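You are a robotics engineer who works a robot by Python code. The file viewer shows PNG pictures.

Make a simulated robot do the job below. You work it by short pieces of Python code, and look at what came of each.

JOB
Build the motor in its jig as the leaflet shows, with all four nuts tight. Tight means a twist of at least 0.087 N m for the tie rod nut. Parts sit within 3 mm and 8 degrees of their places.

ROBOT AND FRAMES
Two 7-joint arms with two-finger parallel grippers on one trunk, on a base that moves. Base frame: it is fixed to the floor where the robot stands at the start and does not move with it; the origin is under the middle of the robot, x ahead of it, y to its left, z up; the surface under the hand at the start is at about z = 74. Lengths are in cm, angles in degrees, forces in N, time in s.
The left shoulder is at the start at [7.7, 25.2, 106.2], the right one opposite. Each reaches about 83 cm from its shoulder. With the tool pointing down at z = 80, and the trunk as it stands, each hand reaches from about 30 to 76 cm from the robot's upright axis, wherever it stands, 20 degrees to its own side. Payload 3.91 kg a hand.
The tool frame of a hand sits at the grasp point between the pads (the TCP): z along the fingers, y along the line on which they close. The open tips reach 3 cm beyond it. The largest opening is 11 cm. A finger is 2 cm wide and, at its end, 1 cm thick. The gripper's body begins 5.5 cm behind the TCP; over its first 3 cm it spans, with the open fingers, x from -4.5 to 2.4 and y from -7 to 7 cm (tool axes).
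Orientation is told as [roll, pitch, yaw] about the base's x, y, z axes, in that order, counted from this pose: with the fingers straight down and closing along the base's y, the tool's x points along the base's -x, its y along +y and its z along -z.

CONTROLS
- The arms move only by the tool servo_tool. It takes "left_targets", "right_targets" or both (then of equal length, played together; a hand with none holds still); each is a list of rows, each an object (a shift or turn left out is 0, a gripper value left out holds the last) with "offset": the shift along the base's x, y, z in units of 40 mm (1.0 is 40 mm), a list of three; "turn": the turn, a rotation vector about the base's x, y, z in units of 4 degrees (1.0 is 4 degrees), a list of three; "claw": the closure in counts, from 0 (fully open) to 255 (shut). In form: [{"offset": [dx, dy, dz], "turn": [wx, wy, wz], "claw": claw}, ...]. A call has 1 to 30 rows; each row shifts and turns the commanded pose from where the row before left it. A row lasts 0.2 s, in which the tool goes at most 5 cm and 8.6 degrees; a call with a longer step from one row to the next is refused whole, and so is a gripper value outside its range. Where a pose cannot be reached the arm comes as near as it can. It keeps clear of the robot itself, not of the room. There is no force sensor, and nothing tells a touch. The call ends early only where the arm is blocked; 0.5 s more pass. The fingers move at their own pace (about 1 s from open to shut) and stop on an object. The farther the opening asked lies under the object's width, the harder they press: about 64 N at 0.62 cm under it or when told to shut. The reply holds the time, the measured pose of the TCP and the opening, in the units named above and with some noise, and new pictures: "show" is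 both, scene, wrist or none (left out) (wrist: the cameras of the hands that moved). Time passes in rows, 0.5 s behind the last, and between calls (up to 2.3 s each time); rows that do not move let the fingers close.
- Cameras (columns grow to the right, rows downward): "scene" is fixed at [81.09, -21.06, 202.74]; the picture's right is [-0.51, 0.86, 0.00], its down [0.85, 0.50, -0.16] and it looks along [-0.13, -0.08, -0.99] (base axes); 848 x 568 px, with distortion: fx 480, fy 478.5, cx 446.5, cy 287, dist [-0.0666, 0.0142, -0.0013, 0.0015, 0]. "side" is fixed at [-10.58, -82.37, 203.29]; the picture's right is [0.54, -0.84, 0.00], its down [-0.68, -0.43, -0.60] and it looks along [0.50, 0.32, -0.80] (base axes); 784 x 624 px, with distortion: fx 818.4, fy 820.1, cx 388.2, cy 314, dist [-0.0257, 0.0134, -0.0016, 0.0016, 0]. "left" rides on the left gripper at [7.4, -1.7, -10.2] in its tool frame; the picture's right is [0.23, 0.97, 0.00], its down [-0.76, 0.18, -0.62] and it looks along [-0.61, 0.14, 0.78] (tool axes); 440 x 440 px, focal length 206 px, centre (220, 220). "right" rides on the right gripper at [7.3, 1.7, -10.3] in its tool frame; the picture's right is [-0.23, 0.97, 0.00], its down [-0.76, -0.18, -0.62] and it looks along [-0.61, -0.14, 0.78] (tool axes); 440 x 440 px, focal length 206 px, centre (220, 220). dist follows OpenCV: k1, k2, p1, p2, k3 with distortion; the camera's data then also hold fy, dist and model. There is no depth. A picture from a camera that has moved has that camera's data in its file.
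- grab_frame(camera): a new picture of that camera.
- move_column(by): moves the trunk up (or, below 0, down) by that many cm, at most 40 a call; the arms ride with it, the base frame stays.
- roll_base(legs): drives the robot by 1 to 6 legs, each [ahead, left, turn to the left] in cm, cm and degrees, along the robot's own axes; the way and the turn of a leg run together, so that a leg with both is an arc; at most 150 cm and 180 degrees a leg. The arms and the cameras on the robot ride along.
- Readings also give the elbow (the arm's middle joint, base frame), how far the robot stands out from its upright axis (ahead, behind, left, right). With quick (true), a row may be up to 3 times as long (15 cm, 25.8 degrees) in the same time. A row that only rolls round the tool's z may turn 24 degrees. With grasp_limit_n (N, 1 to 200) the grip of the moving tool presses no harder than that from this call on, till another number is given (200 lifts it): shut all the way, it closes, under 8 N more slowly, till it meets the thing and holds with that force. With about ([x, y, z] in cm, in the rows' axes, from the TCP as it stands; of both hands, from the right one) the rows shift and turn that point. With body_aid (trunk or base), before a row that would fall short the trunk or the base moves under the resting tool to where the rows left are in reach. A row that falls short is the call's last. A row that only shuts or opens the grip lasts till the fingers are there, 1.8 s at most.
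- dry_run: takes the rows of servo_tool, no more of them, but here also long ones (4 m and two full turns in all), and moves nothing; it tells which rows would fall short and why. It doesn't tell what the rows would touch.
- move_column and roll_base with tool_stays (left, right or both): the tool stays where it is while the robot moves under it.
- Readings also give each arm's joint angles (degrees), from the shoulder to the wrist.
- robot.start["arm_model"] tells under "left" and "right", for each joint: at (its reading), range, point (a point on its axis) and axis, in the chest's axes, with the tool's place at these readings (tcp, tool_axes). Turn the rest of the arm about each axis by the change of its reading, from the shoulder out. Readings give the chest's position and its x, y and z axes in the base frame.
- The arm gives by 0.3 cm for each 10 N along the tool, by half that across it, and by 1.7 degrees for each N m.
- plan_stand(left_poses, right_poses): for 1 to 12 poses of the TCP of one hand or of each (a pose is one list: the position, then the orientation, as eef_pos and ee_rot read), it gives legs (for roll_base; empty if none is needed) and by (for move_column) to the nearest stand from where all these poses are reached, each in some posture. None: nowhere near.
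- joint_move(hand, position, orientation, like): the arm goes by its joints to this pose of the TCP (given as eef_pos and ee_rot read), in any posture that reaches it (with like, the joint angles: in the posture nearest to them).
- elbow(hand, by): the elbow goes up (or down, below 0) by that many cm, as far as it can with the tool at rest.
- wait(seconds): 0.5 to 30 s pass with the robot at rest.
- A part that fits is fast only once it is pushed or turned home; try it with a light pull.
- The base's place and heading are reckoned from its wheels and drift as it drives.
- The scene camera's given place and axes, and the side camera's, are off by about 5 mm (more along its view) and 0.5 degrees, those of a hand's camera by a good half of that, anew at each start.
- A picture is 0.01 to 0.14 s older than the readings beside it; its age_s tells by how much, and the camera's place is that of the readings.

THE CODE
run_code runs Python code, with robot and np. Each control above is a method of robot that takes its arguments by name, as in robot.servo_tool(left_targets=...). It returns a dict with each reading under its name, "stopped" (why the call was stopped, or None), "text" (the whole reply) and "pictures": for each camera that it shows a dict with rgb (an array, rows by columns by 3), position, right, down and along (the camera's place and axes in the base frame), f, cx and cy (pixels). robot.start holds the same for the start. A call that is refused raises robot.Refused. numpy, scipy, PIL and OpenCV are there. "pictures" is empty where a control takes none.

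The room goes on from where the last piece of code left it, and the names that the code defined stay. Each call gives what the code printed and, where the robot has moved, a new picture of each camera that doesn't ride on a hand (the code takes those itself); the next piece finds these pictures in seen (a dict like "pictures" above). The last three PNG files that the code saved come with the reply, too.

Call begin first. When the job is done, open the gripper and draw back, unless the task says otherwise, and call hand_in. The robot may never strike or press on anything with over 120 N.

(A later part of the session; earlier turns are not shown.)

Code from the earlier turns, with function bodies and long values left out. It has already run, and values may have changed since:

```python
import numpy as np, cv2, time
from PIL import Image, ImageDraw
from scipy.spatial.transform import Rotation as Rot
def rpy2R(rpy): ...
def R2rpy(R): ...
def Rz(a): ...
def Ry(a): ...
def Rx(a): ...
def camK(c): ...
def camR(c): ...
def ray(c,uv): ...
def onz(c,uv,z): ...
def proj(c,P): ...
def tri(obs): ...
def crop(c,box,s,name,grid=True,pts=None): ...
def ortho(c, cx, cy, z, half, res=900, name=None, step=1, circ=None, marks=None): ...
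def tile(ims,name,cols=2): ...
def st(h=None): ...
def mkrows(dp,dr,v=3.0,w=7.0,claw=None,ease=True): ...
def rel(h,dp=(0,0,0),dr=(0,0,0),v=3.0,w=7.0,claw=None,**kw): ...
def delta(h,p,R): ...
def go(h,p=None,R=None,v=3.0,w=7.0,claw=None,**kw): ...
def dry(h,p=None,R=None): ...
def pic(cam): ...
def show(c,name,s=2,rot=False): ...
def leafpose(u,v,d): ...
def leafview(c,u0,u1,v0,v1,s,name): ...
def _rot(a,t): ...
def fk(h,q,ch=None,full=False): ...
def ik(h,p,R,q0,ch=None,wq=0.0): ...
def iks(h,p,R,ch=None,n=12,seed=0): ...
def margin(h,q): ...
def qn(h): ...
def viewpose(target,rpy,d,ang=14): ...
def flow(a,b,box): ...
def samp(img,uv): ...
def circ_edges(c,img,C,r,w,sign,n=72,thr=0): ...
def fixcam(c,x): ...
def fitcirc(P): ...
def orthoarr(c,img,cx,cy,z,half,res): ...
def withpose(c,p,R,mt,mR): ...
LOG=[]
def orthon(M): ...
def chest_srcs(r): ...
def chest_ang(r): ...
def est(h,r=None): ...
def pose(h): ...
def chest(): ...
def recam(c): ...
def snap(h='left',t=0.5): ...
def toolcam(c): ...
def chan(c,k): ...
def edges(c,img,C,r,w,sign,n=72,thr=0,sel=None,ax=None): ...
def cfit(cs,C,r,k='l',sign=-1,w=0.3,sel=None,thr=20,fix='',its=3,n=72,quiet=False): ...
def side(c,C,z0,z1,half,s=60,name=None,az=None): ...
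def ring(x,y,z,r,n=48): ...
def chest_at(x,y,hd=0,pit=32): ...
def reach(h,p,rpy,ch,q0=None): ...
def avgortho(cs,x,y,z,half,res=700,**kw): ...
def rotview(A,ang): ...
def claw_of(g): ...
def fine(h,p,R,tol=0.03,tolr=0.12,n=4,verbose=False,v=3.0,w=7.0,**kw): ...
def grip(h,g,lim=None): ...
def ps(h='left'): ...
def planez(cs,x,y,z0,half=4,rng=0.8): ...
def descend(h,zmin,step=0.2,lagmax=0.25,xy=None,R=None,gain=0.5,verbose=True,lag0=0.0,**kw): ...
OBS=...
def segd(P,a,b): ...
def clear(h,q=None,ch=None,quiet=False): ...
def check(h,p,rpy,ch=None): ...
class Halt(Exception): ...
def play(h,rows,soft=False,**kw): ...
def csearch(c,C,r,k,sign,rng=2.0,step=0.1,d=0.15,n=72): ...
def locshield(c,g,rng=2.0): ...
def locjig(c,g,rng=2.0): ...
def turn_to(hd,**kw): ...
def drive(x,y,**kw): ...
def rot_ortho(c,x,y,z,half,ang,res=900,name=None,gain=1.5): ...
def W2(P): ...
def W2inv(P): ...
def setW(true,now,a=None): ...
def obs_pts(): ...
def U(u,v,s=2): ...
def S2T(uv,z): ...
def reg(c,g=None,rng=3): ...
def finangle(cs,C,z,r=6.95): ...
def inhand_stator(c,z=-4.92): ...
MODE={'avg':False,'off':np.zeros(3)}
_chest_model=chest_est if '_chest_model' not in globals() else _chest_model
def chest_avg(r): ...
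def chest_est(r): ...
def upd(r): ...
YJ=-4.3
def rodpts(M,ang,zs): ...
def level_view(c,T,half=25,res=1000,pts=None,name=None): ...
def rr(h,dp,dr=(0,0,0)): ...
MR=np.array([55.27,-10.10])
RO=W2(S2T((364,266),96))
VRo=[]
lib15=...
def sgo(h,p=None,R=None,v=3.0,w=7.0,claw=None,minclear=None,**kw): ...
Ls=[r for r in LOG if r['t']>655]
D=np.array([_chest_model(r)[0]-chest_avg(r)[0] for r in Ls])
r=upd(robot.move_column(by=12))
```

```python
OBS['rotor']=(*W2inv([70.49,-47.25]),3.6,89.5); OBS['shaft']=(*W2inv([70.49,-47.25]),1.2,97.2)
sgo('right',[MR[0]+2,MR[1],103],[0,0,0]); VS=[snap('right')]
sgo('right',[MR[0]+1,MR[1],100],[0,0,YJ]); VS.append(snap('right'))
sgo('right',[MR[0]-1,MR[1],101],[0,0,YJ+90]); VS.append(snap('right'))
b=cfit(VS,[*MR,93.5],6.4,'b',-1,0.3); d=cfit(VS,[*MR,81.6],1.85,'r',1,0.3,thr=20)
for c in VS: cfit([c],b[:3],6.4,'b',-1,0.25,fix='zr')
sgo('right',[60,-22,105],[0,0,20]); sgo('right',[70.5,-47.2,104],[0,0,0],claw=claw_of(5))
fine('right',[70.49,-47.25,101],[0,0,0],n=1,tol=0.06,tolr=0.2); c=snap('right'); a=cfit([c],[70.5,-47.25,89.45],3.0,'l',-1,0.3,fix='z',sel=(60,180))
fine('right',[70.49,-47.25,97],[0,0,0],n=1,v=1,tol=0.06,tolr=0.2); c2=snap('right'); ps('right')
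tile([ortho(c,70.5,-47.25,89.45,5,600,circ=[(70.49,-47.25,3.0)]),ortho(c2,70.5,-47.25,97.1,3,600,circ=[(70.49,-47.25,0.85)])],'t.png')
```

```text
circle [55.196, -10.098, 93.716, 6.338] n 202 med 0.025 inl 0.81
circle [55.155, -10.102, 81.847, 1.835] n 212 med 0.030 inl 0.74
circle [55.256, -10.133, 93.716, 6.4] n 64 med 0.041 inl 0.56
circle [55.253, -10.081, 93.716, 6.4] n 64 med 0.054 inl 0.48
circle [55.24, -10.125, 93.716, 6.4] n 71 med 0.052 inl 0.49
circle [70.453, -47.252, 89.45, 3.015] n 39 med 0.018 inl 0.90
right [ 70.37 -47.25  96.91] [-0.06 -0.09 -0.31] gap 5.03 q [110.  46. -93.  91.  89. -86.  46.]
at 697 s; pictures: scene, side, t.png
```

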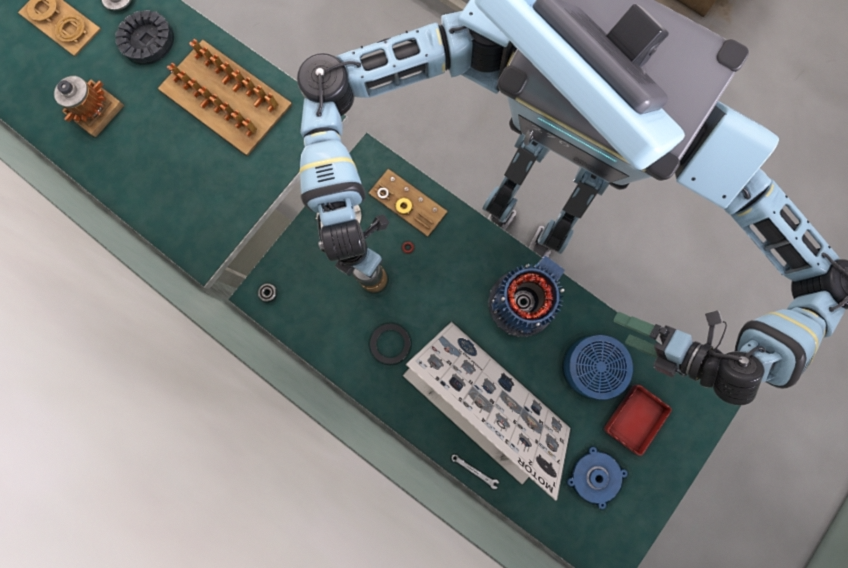

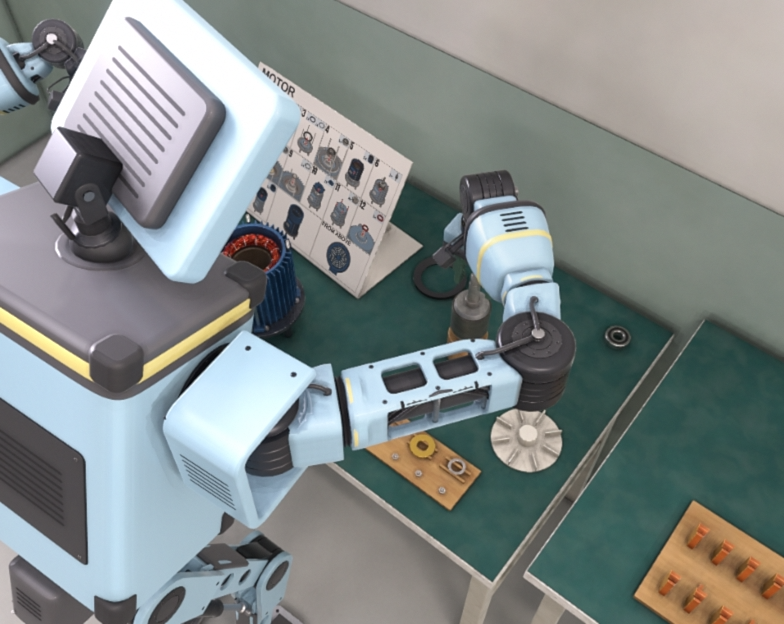

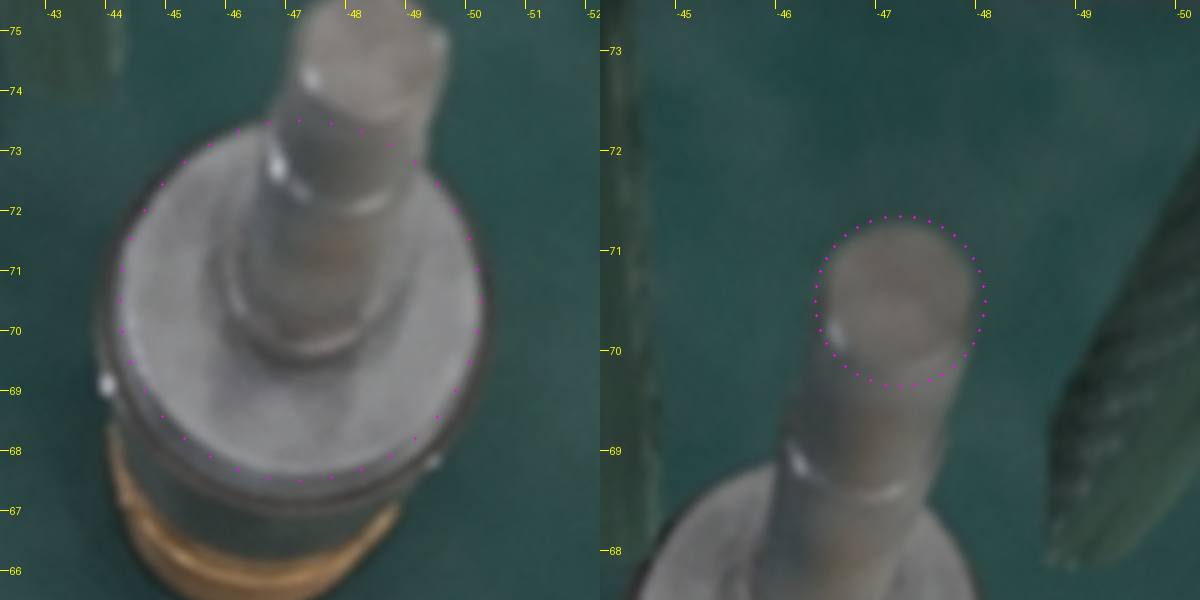

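```python
MR=np.array([55.21,-10.11]); RO=np.array([70.49,-47.25])
fine('right',[*RO,94.2],[0,0,0],n=3,v=0.8,tol=0.06,tolr=0.2); ps('right')
print(grip('right',0,lim=200)); ps('right'); r0=snap('right'); zg=pose('right')[0][2]
RH0=cfit([toolcam(r0)],[0,0,zg-89.45],3.0,'l',-1,0.3,fix='z',sel=(40,180))
zc=zg
for i in range(9):
    p=pose('right')[0]; rel('right',[*np.clip(0.5*(RO-p[:2]),-.1,.1),1.0],v=0.5); zc+=1; p,R=pose('right'); print('%.2f'%(zc-p[2]),p,R2rpy(R))
r1=snap('right'); cfit([toolcam(r1)],RH0[:3],RH0[3],'l',-1,0.3,fix='r',sel=(40,180))
tile([show(r0,None,1.5,True),show(r1,None,1.5,True)],'l.png')
```

```text
right [ 70.45 -47.11  94.11] [-0.34  0.38  0.08] gap 5.03 q [107.  45. -95.  89.  88. -83.  46.]
1.92
right [ 70.45 -47.19  94.15] [-0.2  -0.23  0.12] gap 1.92 q [107.  46. -94.  90.  87. -83.  46.]
circle [0.334, 0.071, 4.704, 3.04] n 39 med 0.016 inl 0.85
0.98 [ 70.45 -47.25  94.17] [-0.09  0.12  0.19]
0.08 [ 70.54 -47.18  96.07] [-0.06  0.1   0.14]
0.09 [ 70.49 -47.2   97.07] [-0.11  0.22  0.18]
0.04 [ 70.62 -47.29  98.11] [-0.11  0.12  0.14]
0.12 [ 70.44 -47.27  99.04] [-0.02  0.21  0.12]
0.00 [ 70.51 -47.25 100.15] [-0.02  0.15  0.11]
0.11 [ 70.47 -47.15 101.04] [-0.15  0.27  0.21]
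0.13 [ 70.49 -47.19 102.02] [-0.08  0.24  0.14]
0.18 [ 70.48 -47.32 102.98] [-0.12  0.31  0.17]
circle [0.33, 0.079, 4.684, 3.04] n 39 med 0.018 inl 0.82
at 713 s; pictures: scene, side, l.png
```

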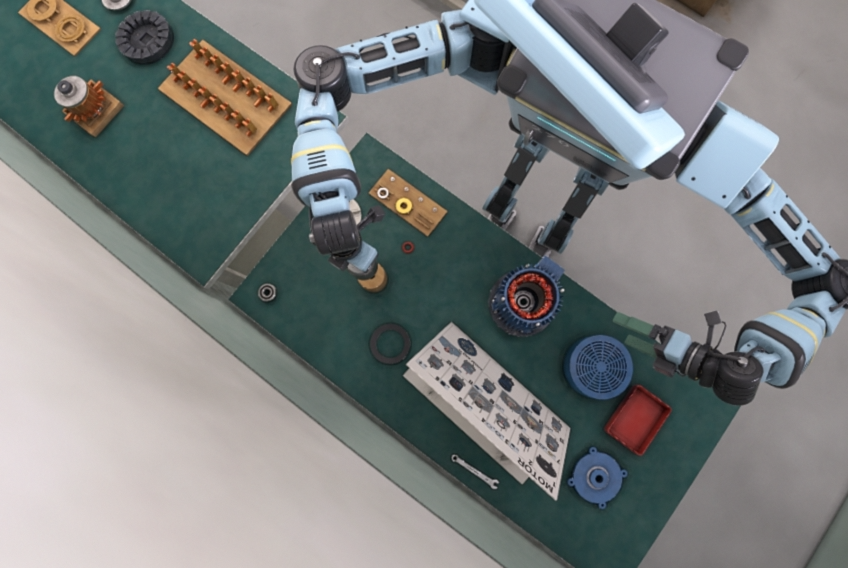

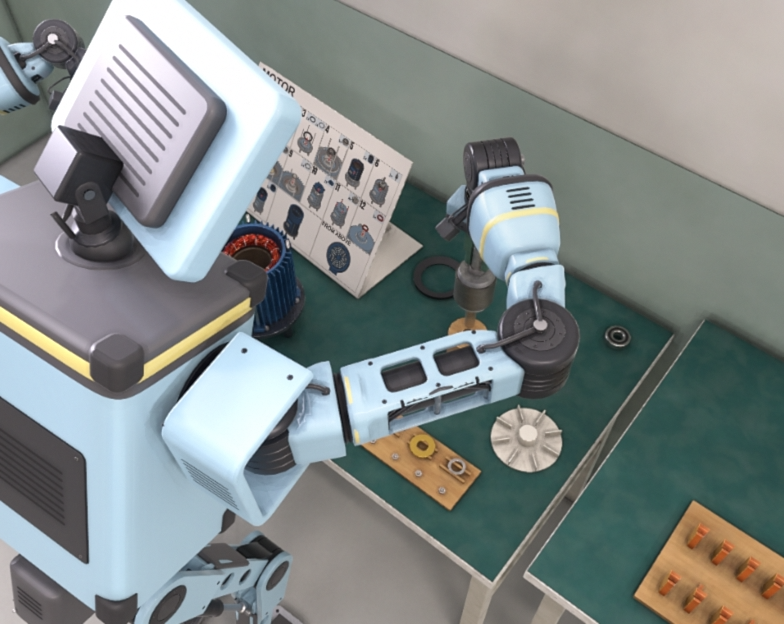

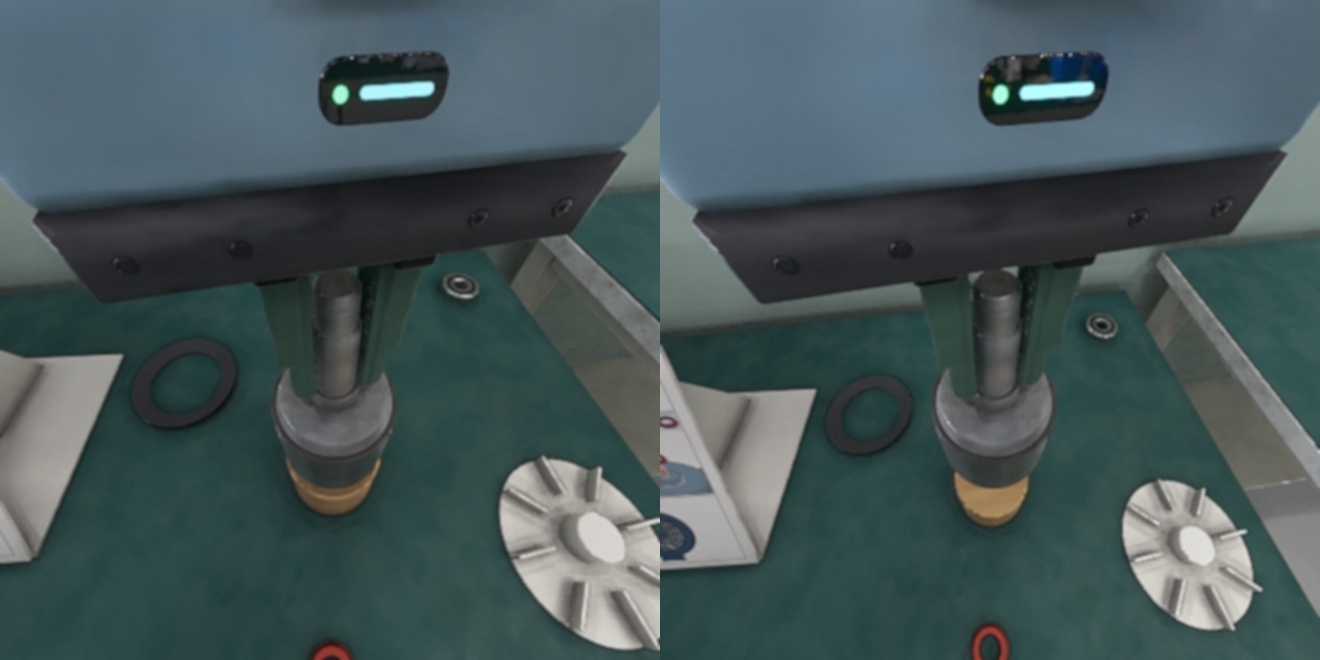

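```python
sgo('right',[68,-44,117.3],[0,0,0],v=2); sgo('right',[*MR,117.3],[0,0,YJ],v=2.5)
sgo('left',[56,8,106],[-55,0,0])
fine('right',[*MR,116.5],[0,0,YJ],n=1,v=0.8,tol=0.06,tolr=0.15); ps('right')
o=snap('left'); r2=snap('right',0)
a=cfit([o],[*MR,93.6],6.4,'b',-1,0.3,fix='r',sel=(60,180)); a2=cfit([o],[*MR,93.6],5.87,'b',1,0.3,fix='r',sel=(0,90))
I,v=level_view(o,[*MR,103],28,1000,pts=[[*MR,z] for z in np.arange(90,118,1.)],name='t.png')
ortho(toolcam(r2),0,0,4.7,5,600,'o.png',circ=[(0,0,3.0),(0,0,3.4)])
```

```text
right [ 55.18 -10.32 116.48] [-0.02  0.01 -4.42] gap 1.92 q [131.  -2. -85.  84. 110. -96.  94.]
circle [55.268, -10.059, 93.691, 6.4] n 43 med 0.025 inl 0.70
circle [55.288, -9.991, 93.575, 5.87] n 36 med 0.025 inl 0.69
at 723 s; pictures: scene, side, t.png, o.png
```

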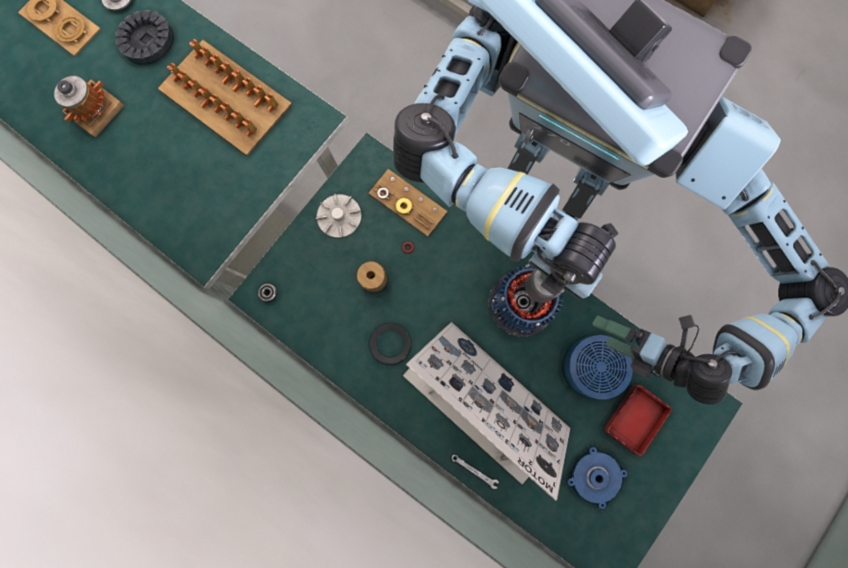

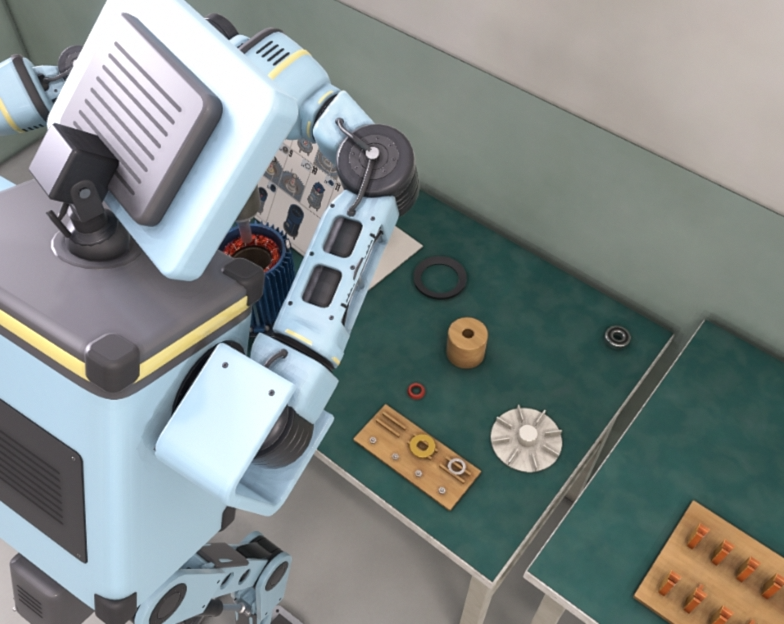

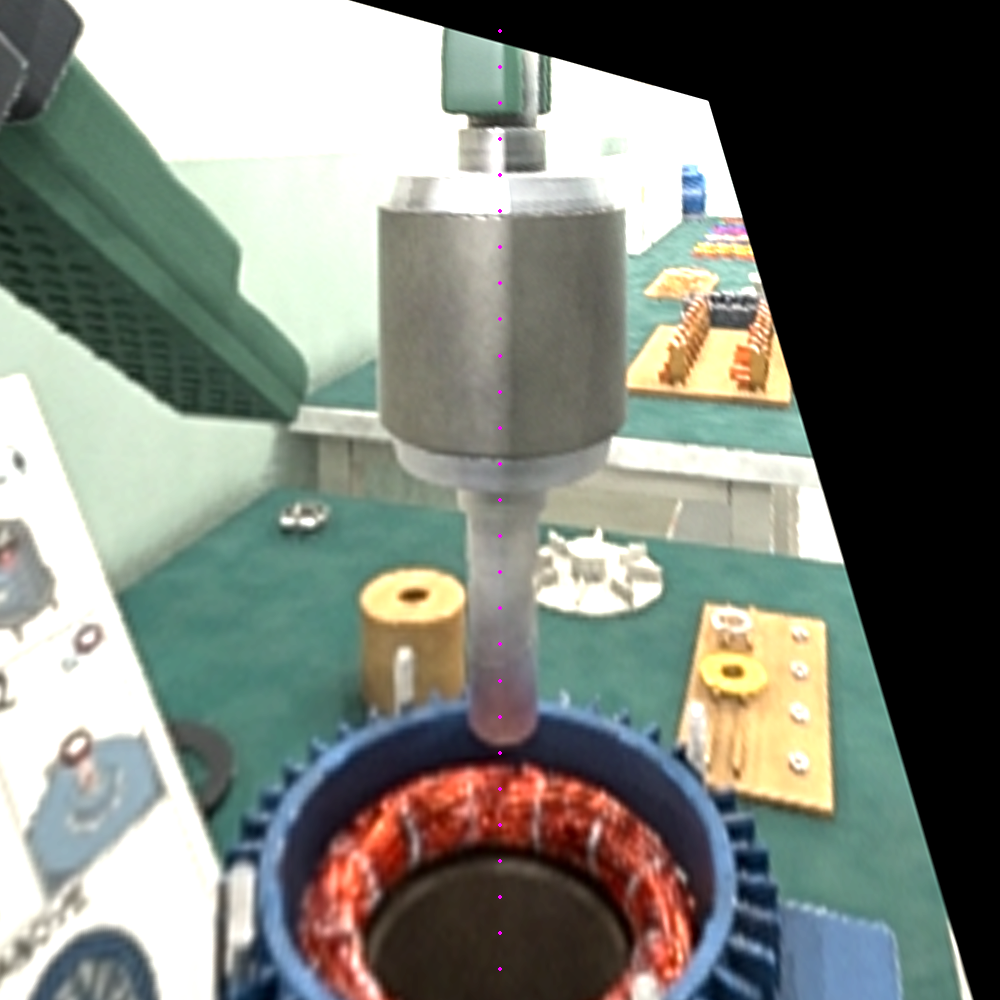

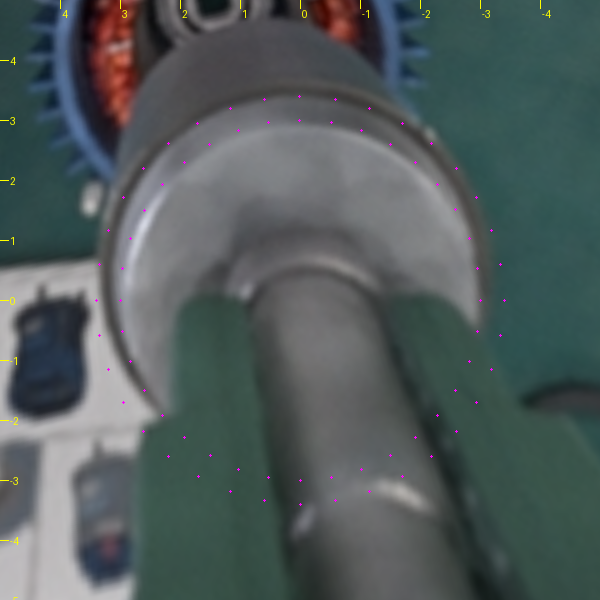

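```python
T=np.array([55.23,-10.10])
fine('right',[*T,105.5],[0,0,YJ],n=2,v=1.0,tol=0.06,tolr=0.15); ps('right')
z,lag=descend('right',102.6,0.5,0.35,xy=T,R=[0,0,YJ])
if lag<0.3: z,lag=descend('right',100.5,0.2,0.4,xy=T,R=[0,0,YJ])
ps('right')
if lag<0.3: z,lag=descend('right',96.0,0.5,0.45,xy=T,R=[0,0,YJ],gain=0.3); ps('right')
o=snap('left'); I,v=level_view(o,[*MR,96],20,800,name='t.png')
```

```text
right [ 55.28  -9.94 105.49] [-0.11  0.05 -3.84] gap 1.92 q [121.  -2. -93.  89. 101. -87.  96.]
104.91(-0.08|55.20,-10.09) 104.57(0.08|55.22,-10.09) 104.02(0.02|55.10,-10.08) 103.53(0.03|55.13,-10.04) 102.99(-0.01|55.14,-10.01) 102.56(-0.04|55.18,-9.98)
102.35(-0.01|55.31,-10.09) 102.19(0.03|55.22,-10.26) 102.05(0.09|55.20,-10.11) 101.82(0.06|55.31,-10.23) 101.58(0.02|55.22,-10.15) 101.48(0.12|55.30,-10.04) 101.14(-0.02|55.23,-10.08) 101.18(0.22|55.25,-10.08) 100.70(-0.06|55.27,-10.02) 100.56(0.00|55.23,-10.06) 100.48(-0.02|55.26,-10.11)
right [ 55.26 -10.11 100.48] [-0.12 -0.08 -3.99] gap 1.92 q [117.  -2. -97.  90.  96. -83.  97.]
100.00(0.02|55.33,-10.12) 99.47(-0.00|55.31,-10.12) 99.02(0.04|55.22,-10.10) 98.64(0.16|55.21,-10.16) 98.03(0.06|55.22,-10.14) 97.51(0.03|55.28,-10.04) 97.05(0.07|55.25,-10.03) 96.49(0.02|55.32,-10.03) 96.12(0.12|55.30,-10.14)
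right [ 55.3  -10.14  96.12] [ 0.09 -0.01 -4.21] gap 1.92 q [ 113.   -3. -101.   90.   93.  -79.   98.]
at 743 s; pictures: scene, side, t.png
```

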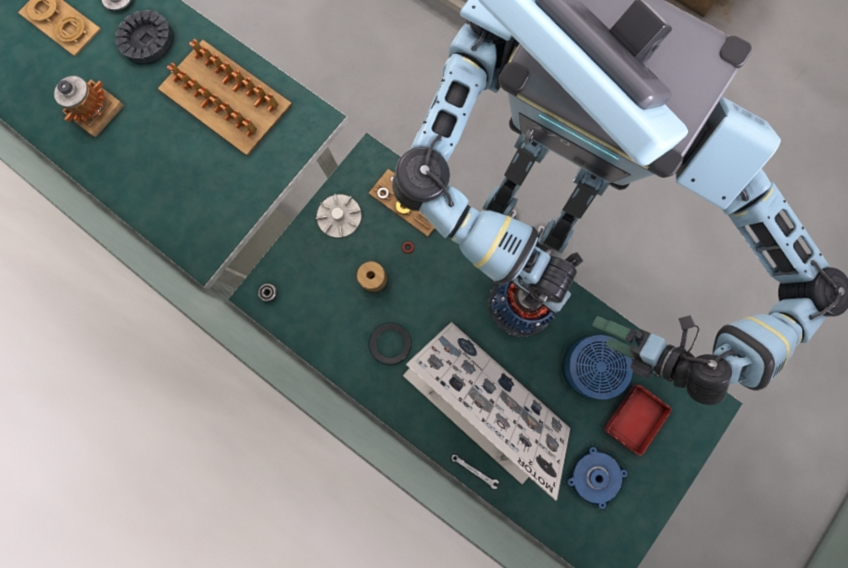

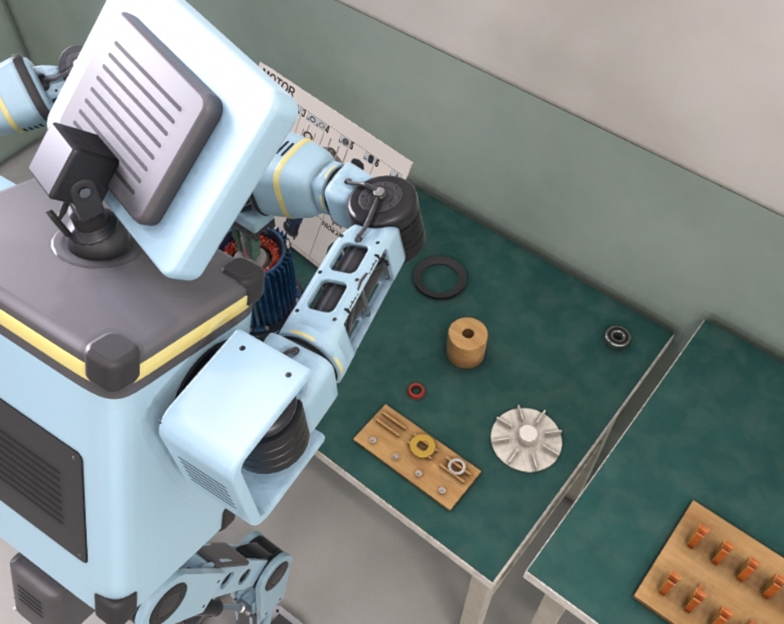

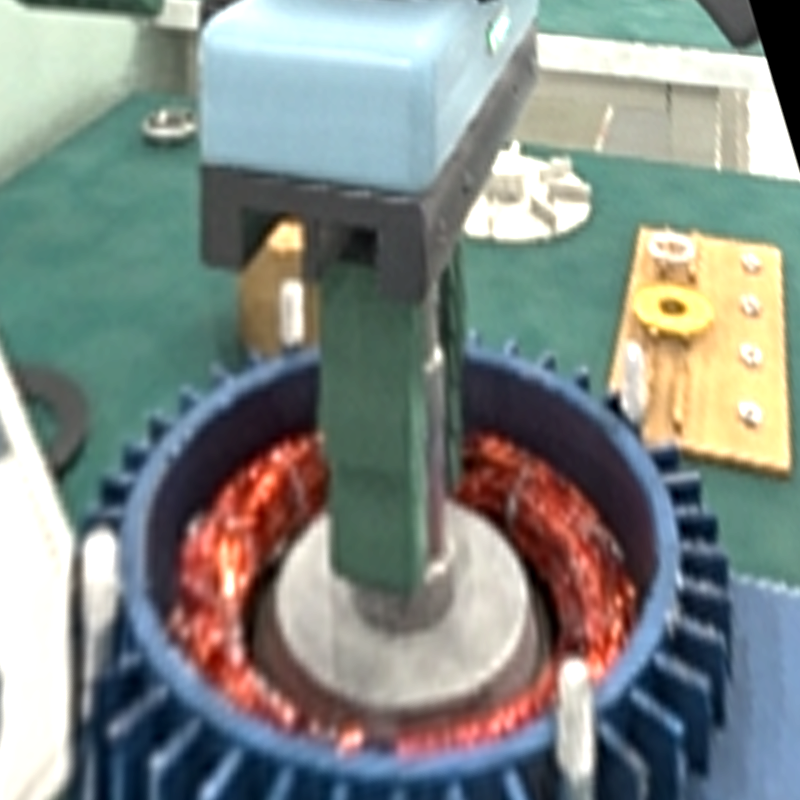

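```python
z,lag=descend('right',94.0,0.2,0.75,xy=T,gain=0.3); ps('right')
```

```text
95.99(0.07|55.31,-10.11) 95.87(0.15|55.31,-10.16) 95.57(0.05|55.33,-10.12) 95.57(0.25|55.25,-10.07) 95.53(0.40|55.22,-10.07) 95.49(0.56|55.23,-10.06) 95.47(0.74|55.26,-10.09) 95.47(0.95|55.26,-10.08)
right [ 55.26 -10.08  95.47] [ 0.03  0.02 -4.25] gap 1.92 q [ 113.   -3. -101.   89.   92.  -79.   97.]
at 747 s; pictures: scene, side
```

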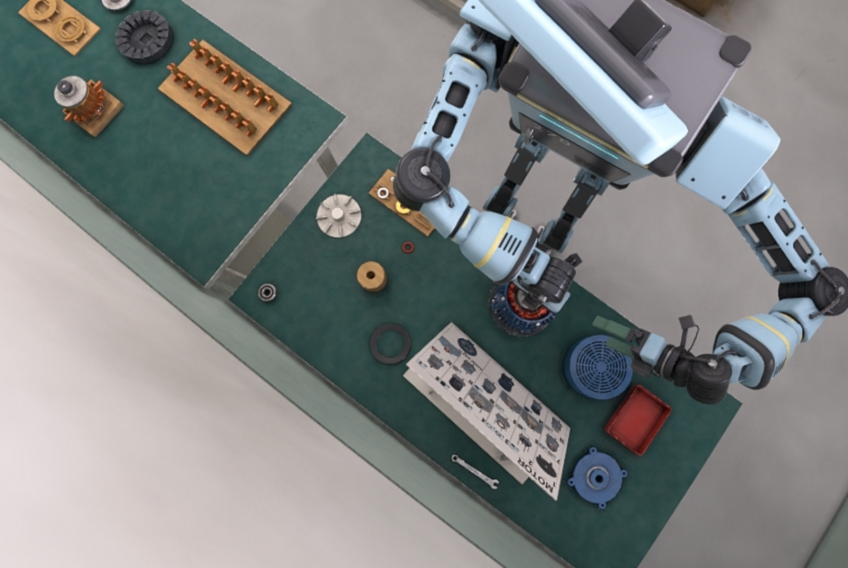

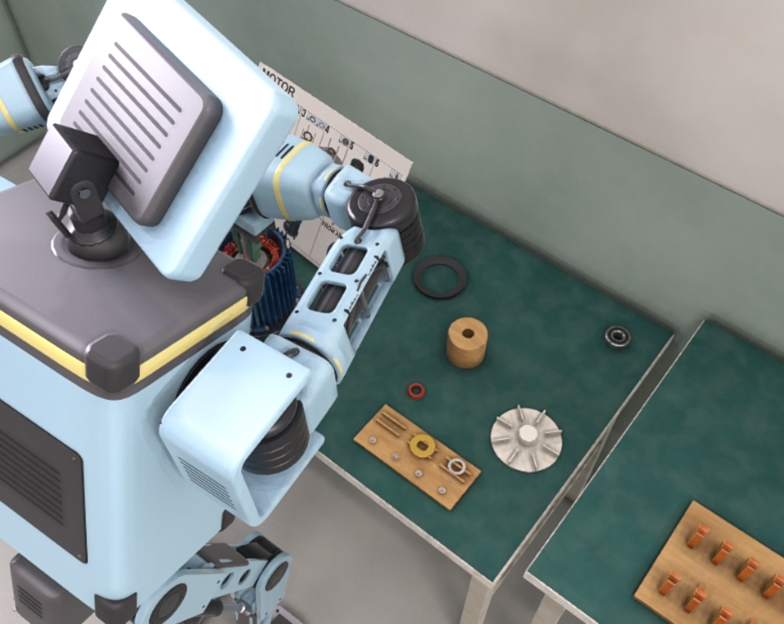

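```python
rel('right',[0,0,0.85],v=0.4); grip('right',5); sgo('right',[*MR,106],[0,0,YJ],v=1.5)
OBS.pop('shaft'); OBS['rotor']=(*W2inv([70.49,-47.25]),3.8,80.6); OBS['mshaft']=(56.69,-11.25,1.2,98.5)
sgo('right',[58,-42,108],[0,0,0],claw=0)
o=snap('left'); VM=[o]
sgo('left',[MR[0]+1,MR[1]+6,106],[-20,0,0]); VM.append(snap('left'))
sgo('left',[MR[0]+1,MR[1],104],[0,0,0],claw=0); VM.append(snap('left'))
sgo('left',[MR[0],MR[1],104],[0,0,90]); VM.append(snap('left'))
sgo('left',[MR[0],MR[1],104],[0,0,170]); VM.append(snap('left'))
sgo('left',[MR[0],MR[1],104],[0,0,85]); sgo('left',[MR[0],MR[1],106],[0,0,0])
a=cfit(VM,[*MR,93.6],6.4,'b',-1,0.3,sel=(50,180)); cfit(VM,a[:3],5.87,'b',1,0.3,sel=(0,100)); e=cfit(VM[1:],[*MR,90.9],3.0,'b',-1,0.3,sel=(60,180))
tile([side(o,a[:2],88,100,7,50),ortho(VM[2],*a[:2],92,7,700)],'t.png')
```

```text
circle [55.295, -10.087, 93.602, 6.441] n 241 med 0.030 inl 0.71
circle [55.317, -10.079, 93.444, 5.903] n 199 med 0.023 inl 0.72
circle [55.261, -10.075, 91.084, 2.925] n 172 med 0.018 inl 0.80
at 774 s; pictures: scene, side, t.png
```

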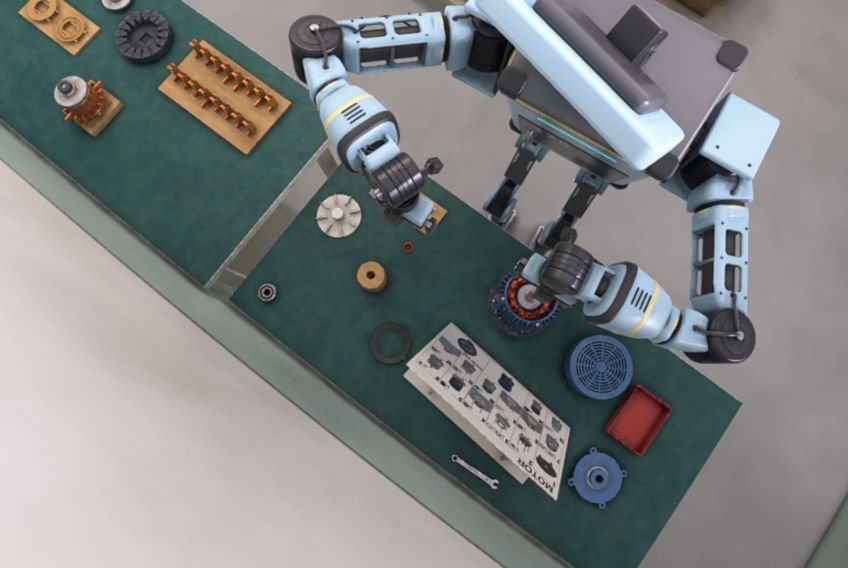

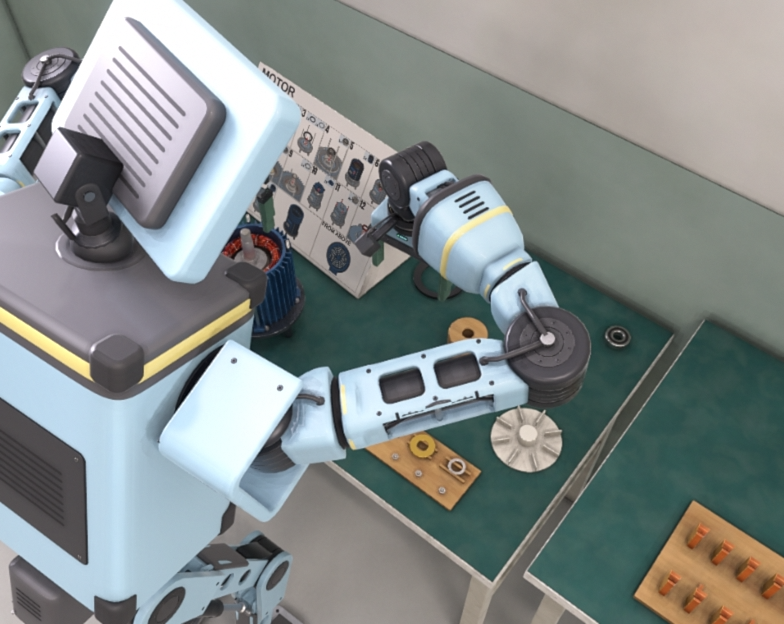

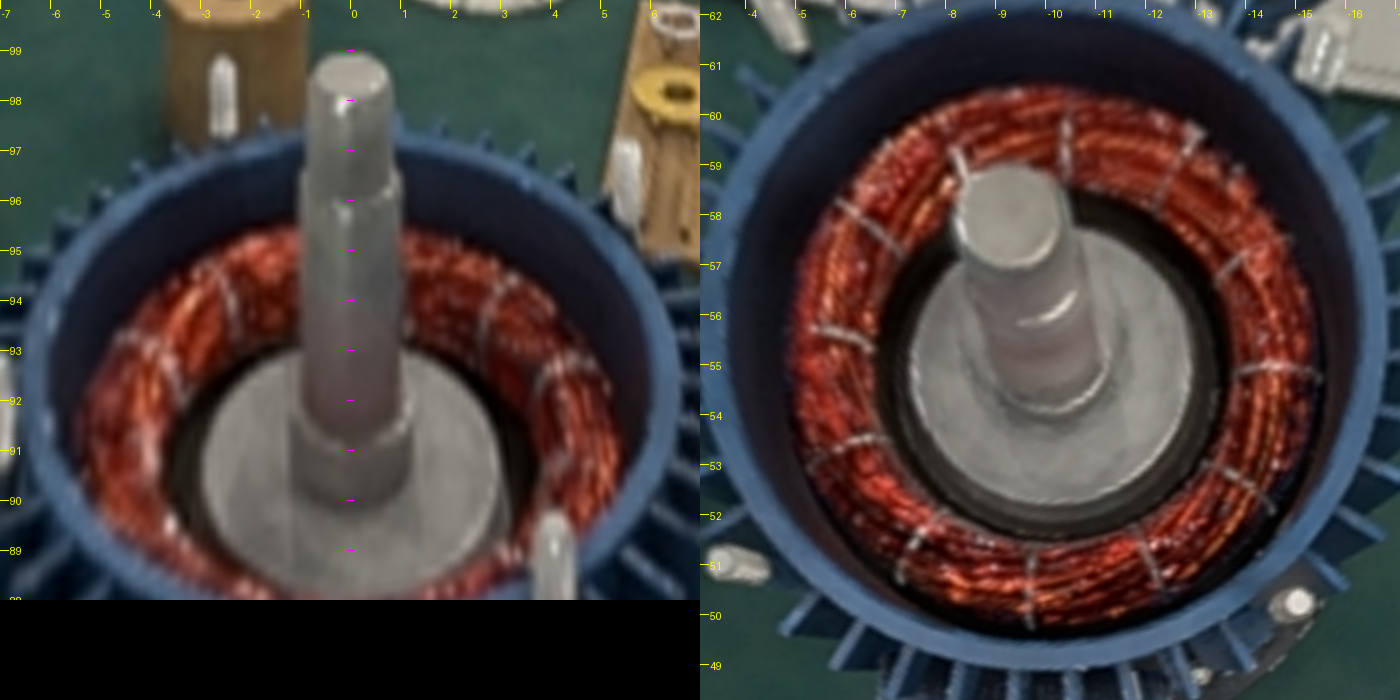

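```python
Ls=[r for r in LOG if 679<r['t']<697 or r['t']>751]
rows=[]
for r in Ls:
    cR_,pit,hd=chest_ang(r); b=r['robot x, y, heading']; rows.append(np.r_[pit-32,(chest_avg(r)[0]+MODE['off']-[b[0],b[1],0])@Rz(hd)])
rows=np.array(rows); print(rows[:,0].min()+32,rows[:,0].max()+32,rows.std(0))
px=np.polyfit(rows[:,0],rows[:,1],1); pz=np.polyfit(rows[:,0],rows[:,3],1); print(px,pz,(np.polyval(px,rows[:,0])-rows[:,1]).std(),(np.polyval(pz,rows[:,0])-rows[:,3]).std(),rows[:,2].mean())
```

```text
20.880298713230268 21.334811145703373 [0.16 0.05 0.03 0.13]
[0.2  4.77] [ -0.79 110.95] 0.04334151917386668 0.02404848654784497 -0.21361134942928106
at 774 s; pictures: none, as the robot has not moved
```

```python
lib16 = r'''
CHS={'lo':{'x':np.array([0.26,5.54]),'z':np.array([-1.61,107.69]),'y':-0.2133},'hi':{'x':np.array([0.25,2.57+11*0.25]),'z':np.array([-0.79,110.95]),'y':-0.2133}}
def _chest_model(r):
    cR,pit,hd=chest_ang(r); b=r['robot x, y, heading']; m=CHS['hi' if pit<26.5 else 'lo']
    loc=np.array([np.polyval(m['x'],pit-32),m['y'],np.polyval(m['z'],pit-32)])
    return np.array([b[0],b[1],0])+Rz(hd)@loc,cR
def chest_at(x,y,hd=0,pit=32):
    m=CHS['hi' if pit<26.5 else 'lo']; loc=np.array([np.polyval(m['x'],pit-32),m['y'],np.polyval(m['z'],pit-32)])
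    return np.array([x,y,0])+Rz(hd)@loc,Rz(hd)@Ry(pit)
def level_view(c,T,half=25,res=1000,pts=None,name=None,gain=1.4):
    d=np.array(T,float)-c['position']; d[2]=0; d/=np.linalg.norm(d); v={'position':c['position'],'along':d,'down':np.array([0,0,-1.]),'right':np.cross([0,0,-1.],d),'f':res/2/np.tan(np.radians(half)),'cx':res/2,'cy':res/2}
    v['cy']=res/2-(proj(v,T)[1]-res/2); U_,V_=np.meshgrid(np.arange(res),np.arange(res)); P=c['position']+ray(v,np.c_[U_.ravel(),V_.ravel()])*20
    uv=proj(c,P).astype(np.float32); im=cv2.remap(c['rgb'],uv[:,0].reshape(res,res),uv[:,1].reshape(res,res),cv2.INTER_CUBIC)
    I=Image.fromarray(np.clip(im*gain,0,255).astype(np.uint8)); D=ImageDraw.Draw(I)
    if pts is not None:
        for u in proj(v,pts): D.ellipse([u[0]-1.5,u[1]-1.5,u[0]+1.5,u[1]+1.5],fill=(255,0,255))
    if name: I.save(name)
    return I,v
YEL=lambda im:im[...,1]-im[...,2]
'''
open('lib16.py','w').write(lib16); exec(lib16)
print(np.mean([_chest_model(r)[0]-chest_avg(r)[0]-MODE['off'] for r in Ls],0)); MODE['avg']=False
sgo('left',[56,8,108],[-55,0,0])
Y=W2([47.97+0.87,-53.09+0.17]); print(Y)
sgo('right',[Y[0]+3,Y[1],92],[0,0,0],claw=claw_of(6)); c=snap('right'); Yc=csearch(c,[*Y,75.5],2.22,YEL,-1,2.0); print(Yc)
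sgo('right',[Yc[0]+1.5,Yc[1],83],[0,0,0]); VW=[c,snap('right')]
sgo('right',[Yc[0],Yc[1]-1,83],[0,0,85]); VW.append(snap('right'))
a=cfit(VW,Yc,2.22,YEL,-1,0.3,sel=(60,180)); b=cfit(VW,Yc,1.01,YEL,1,0.3,sel=(0,100)); clear('right')
ortho(VW[1],*a[:2],75.5,5,700,'o.png')
```

```text
[ 0.    0.   -0.05]
[ 48.66 -51.98]
[ 48.66 -51.58  75.5 ]
circle [48.789, -51.601, 75.314, 2.223] n 144 med 0.020 inl 0.88
circle [48.778, -51.608, 75.336, 1.003] n 120 med 0.021 inl 0.88
   clear [(14.3, 'body', 'rotor'), (18.7, 'wrist', 'rotor'), (22.0, 'fore', 'rotor')]
at 784 s; pictures: scene, side, o.png
```

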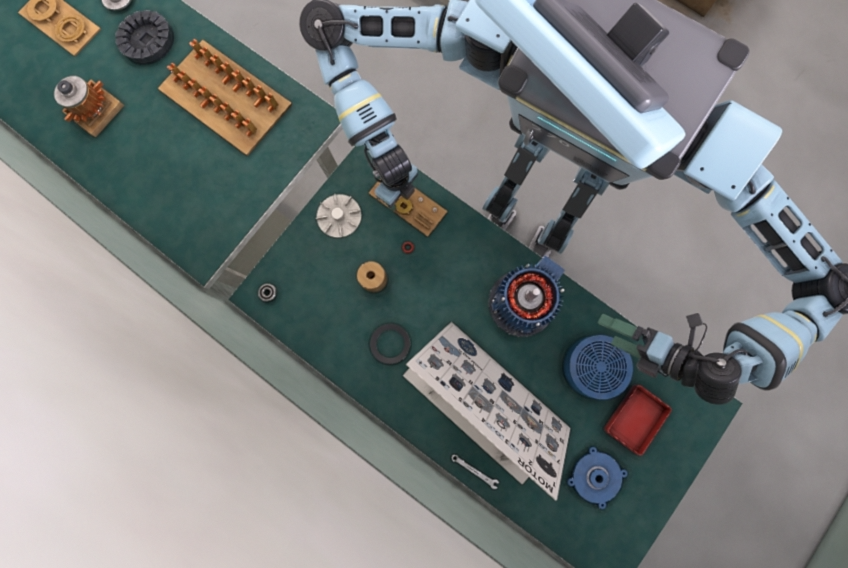

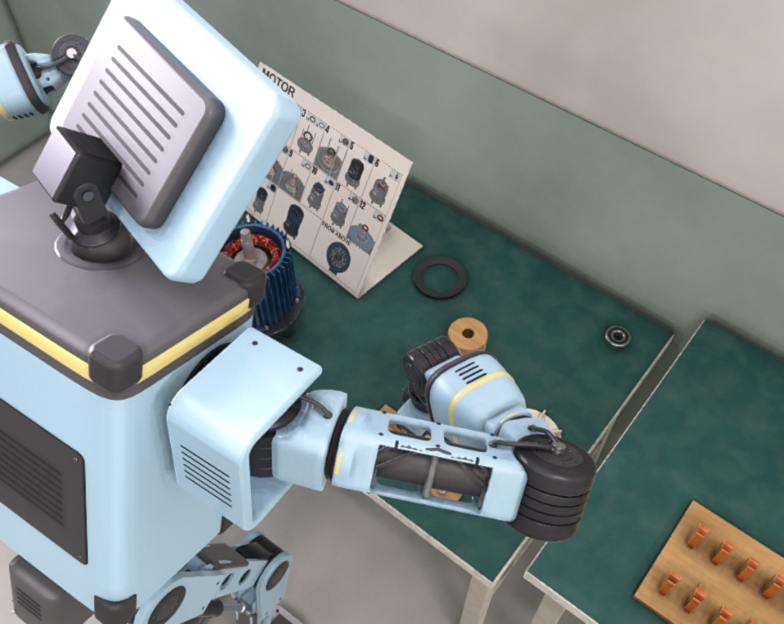

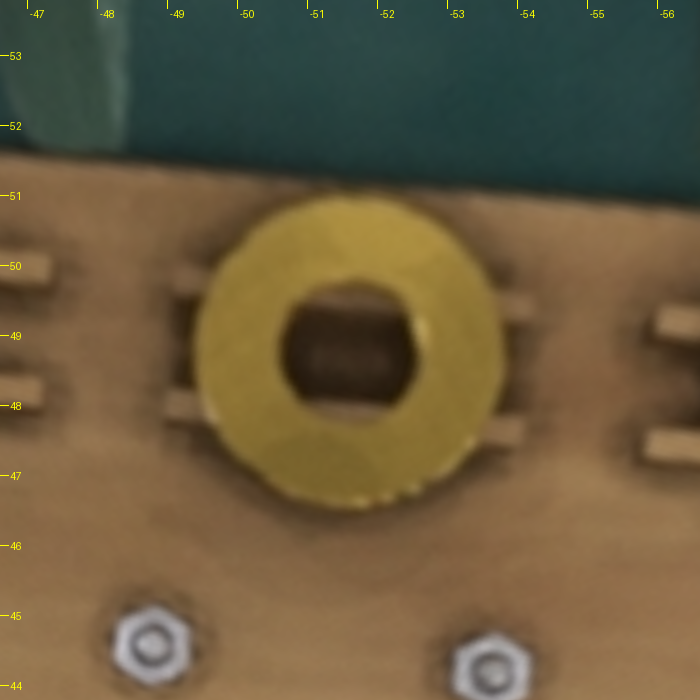

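```python
Y=np.array([48.78,-51.6]); grip('right',5.6)
fine('right',[*Y,79.2],[0,0,85.5],v=0.8,n=1); fine('right',[*Y,77.95],[0,0,85.5],v=0.4,n=3); ps('right')
c0=snap('right'); cfit([toolcam(c0)],[0,0,2.6],2.22,YEL,-1,0.3,fix='r')
print(grip('right',0,lim=12)); c1=snap('right'); cfit([toolcam(c1)],[0,0,2.6],1.005,YEL,1,0.3,fix='z',sel=(0,100))
rel('right',[0,0,2.5],v=0.5); c=snap('right'); print(c['gap']); YH=cfit([toolcam(c)],[0,0,2.6],2.22,YEL,-1,0.3,fix='r',sel=(20,180)); cfit([toolcam(c)],[0,0,2.6],1.005,YEL,1,0.3,fix='z',sel=(0,100))
tile([crop(k,(155,130,285,240),5,None,False).rotate(180) for k in (c0,c)],'t.png')
```

```text
right [ 48.75 -51.65  77.96] [ 0.48  0.   85.5 ] gap 5.56 q [  98.   66. -119.  123.   60.  -60.  -17.]
circle [-0.06, -0.025, 2.554, 2.22] n 72 med 0.021 inl 0.99
4.15
circle [-0.143, -0.02, 2.6, 1.03] n 40 med 0.010 inl 0.97
4.15
circle [-0.193, -0.018, 2.715, 2.22] n 64 med 0.025 inl 0.75
circle [-0.125, 0.006, 2.6, 1.015] n 40 med 0.011 inl 0.97
at 794 s; pictures: scene, side, t.png
```

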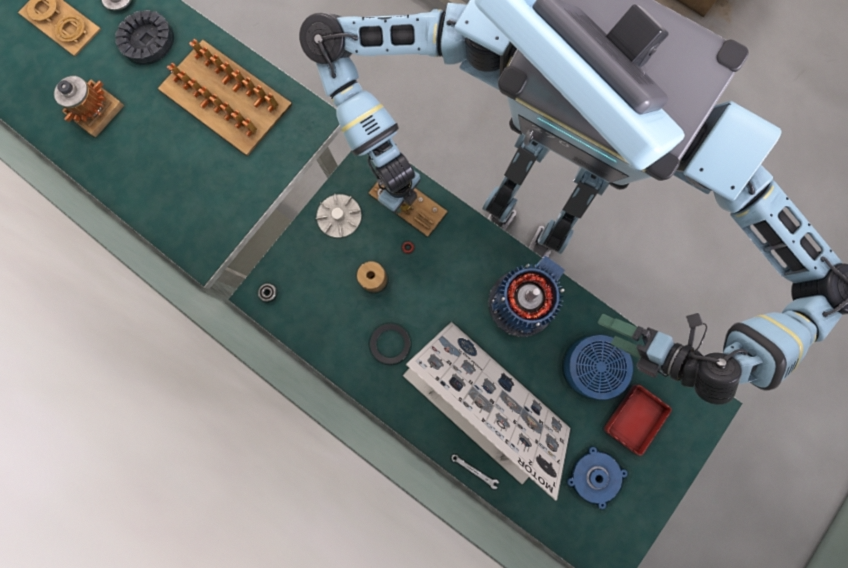

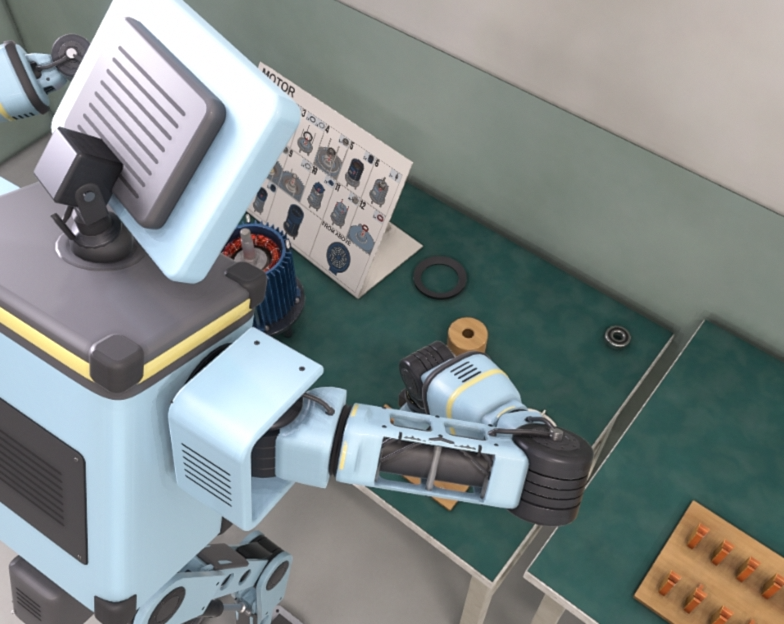

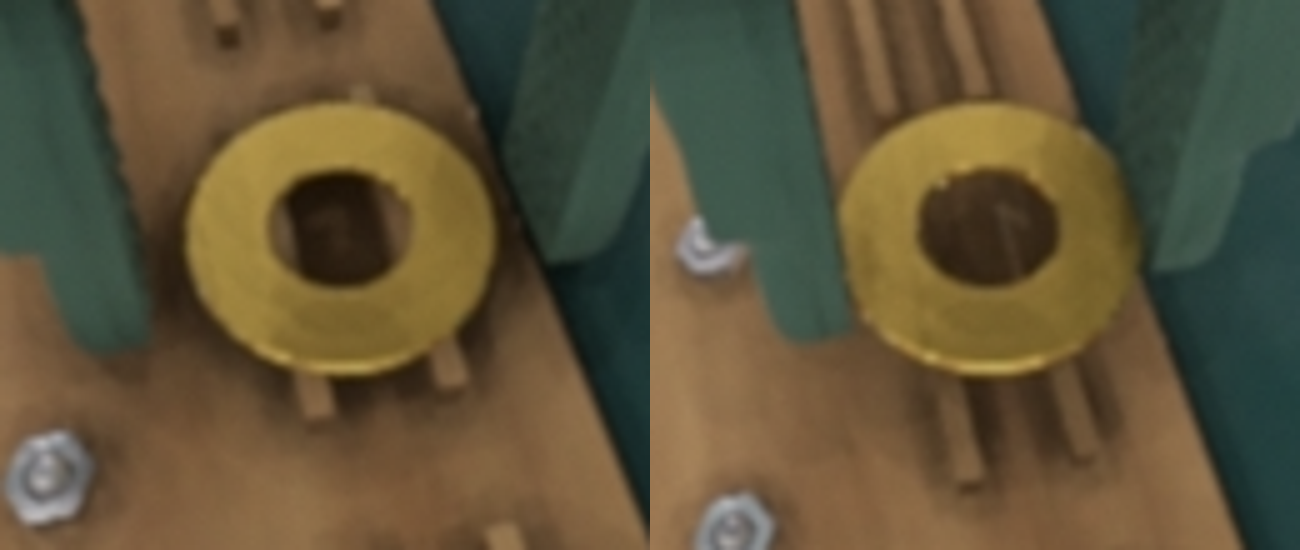

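```python
YH=np.array([-0.12,0,2.62])
sgo('right',[50,-48,95],[0,0,60],v=2.5); sgo('right',[54,-30,105],[0,0,YJ],v=2.5); sgo('right',[MR[0]+0.5,MR[1],104],[0,0,YJ],v=2)
c=snap('right'); a=cfit([c],[*MR,93.55],6.4,'b',-1,0.3,fix='r'); a2=cfit([c],[*MR,93.55],5.85,'b',1,0.3,fix='r',sel=(0,120)); print(cfit([toolcam(c)],YH,1.005,YEL,1,0.3,fix='z',sel=(0,100)))
def place_xy(M,H,yaw): return np.array(M[:2])-(rpy2R([0,0,yaw])@np.r_[H[:2],0])[:2]
T=place_xy(a,YH,YJ); fine('right',[*T,101.8],[0,0,YJ],v=0.6,n=2); ps('right')
c=snap('right'); o=snap('left',0); a=cfit([c],[*MR,93.55],6.4,'b',-1,0.3,fix='r')
tile([ortho(c,a[0],a[1],98.45,3,600,circ=[(a[0],a[1],0.8)]),level_view(o,[*MR,98],8,600)[0]],'t.png')
```

```text
circle [55.255, -10.041, 93.54, 6.4] n 62 med 0.012 inl 0.89
circle [55.268, -10.04, 93.426, 5.85] n 48 med 0.014 inl 0.90
circle [-0.152, -0.006, 2.62, 1.013] n 40 med 0.007 inl 1.00
[-0.15 -0.01  2.62  1.01]
right [ 54.98 -10.03 101.88] [ 0.12 -0.11 -4.05] gap 4.15 q [120.  -2. -96.  91.  99. -84.  98.]
circle [55.282, -10.044, 93.513, 6.4] n 53 med 0.012 inl 0.85
at 805 s; pictures: scene, side, t.png
```

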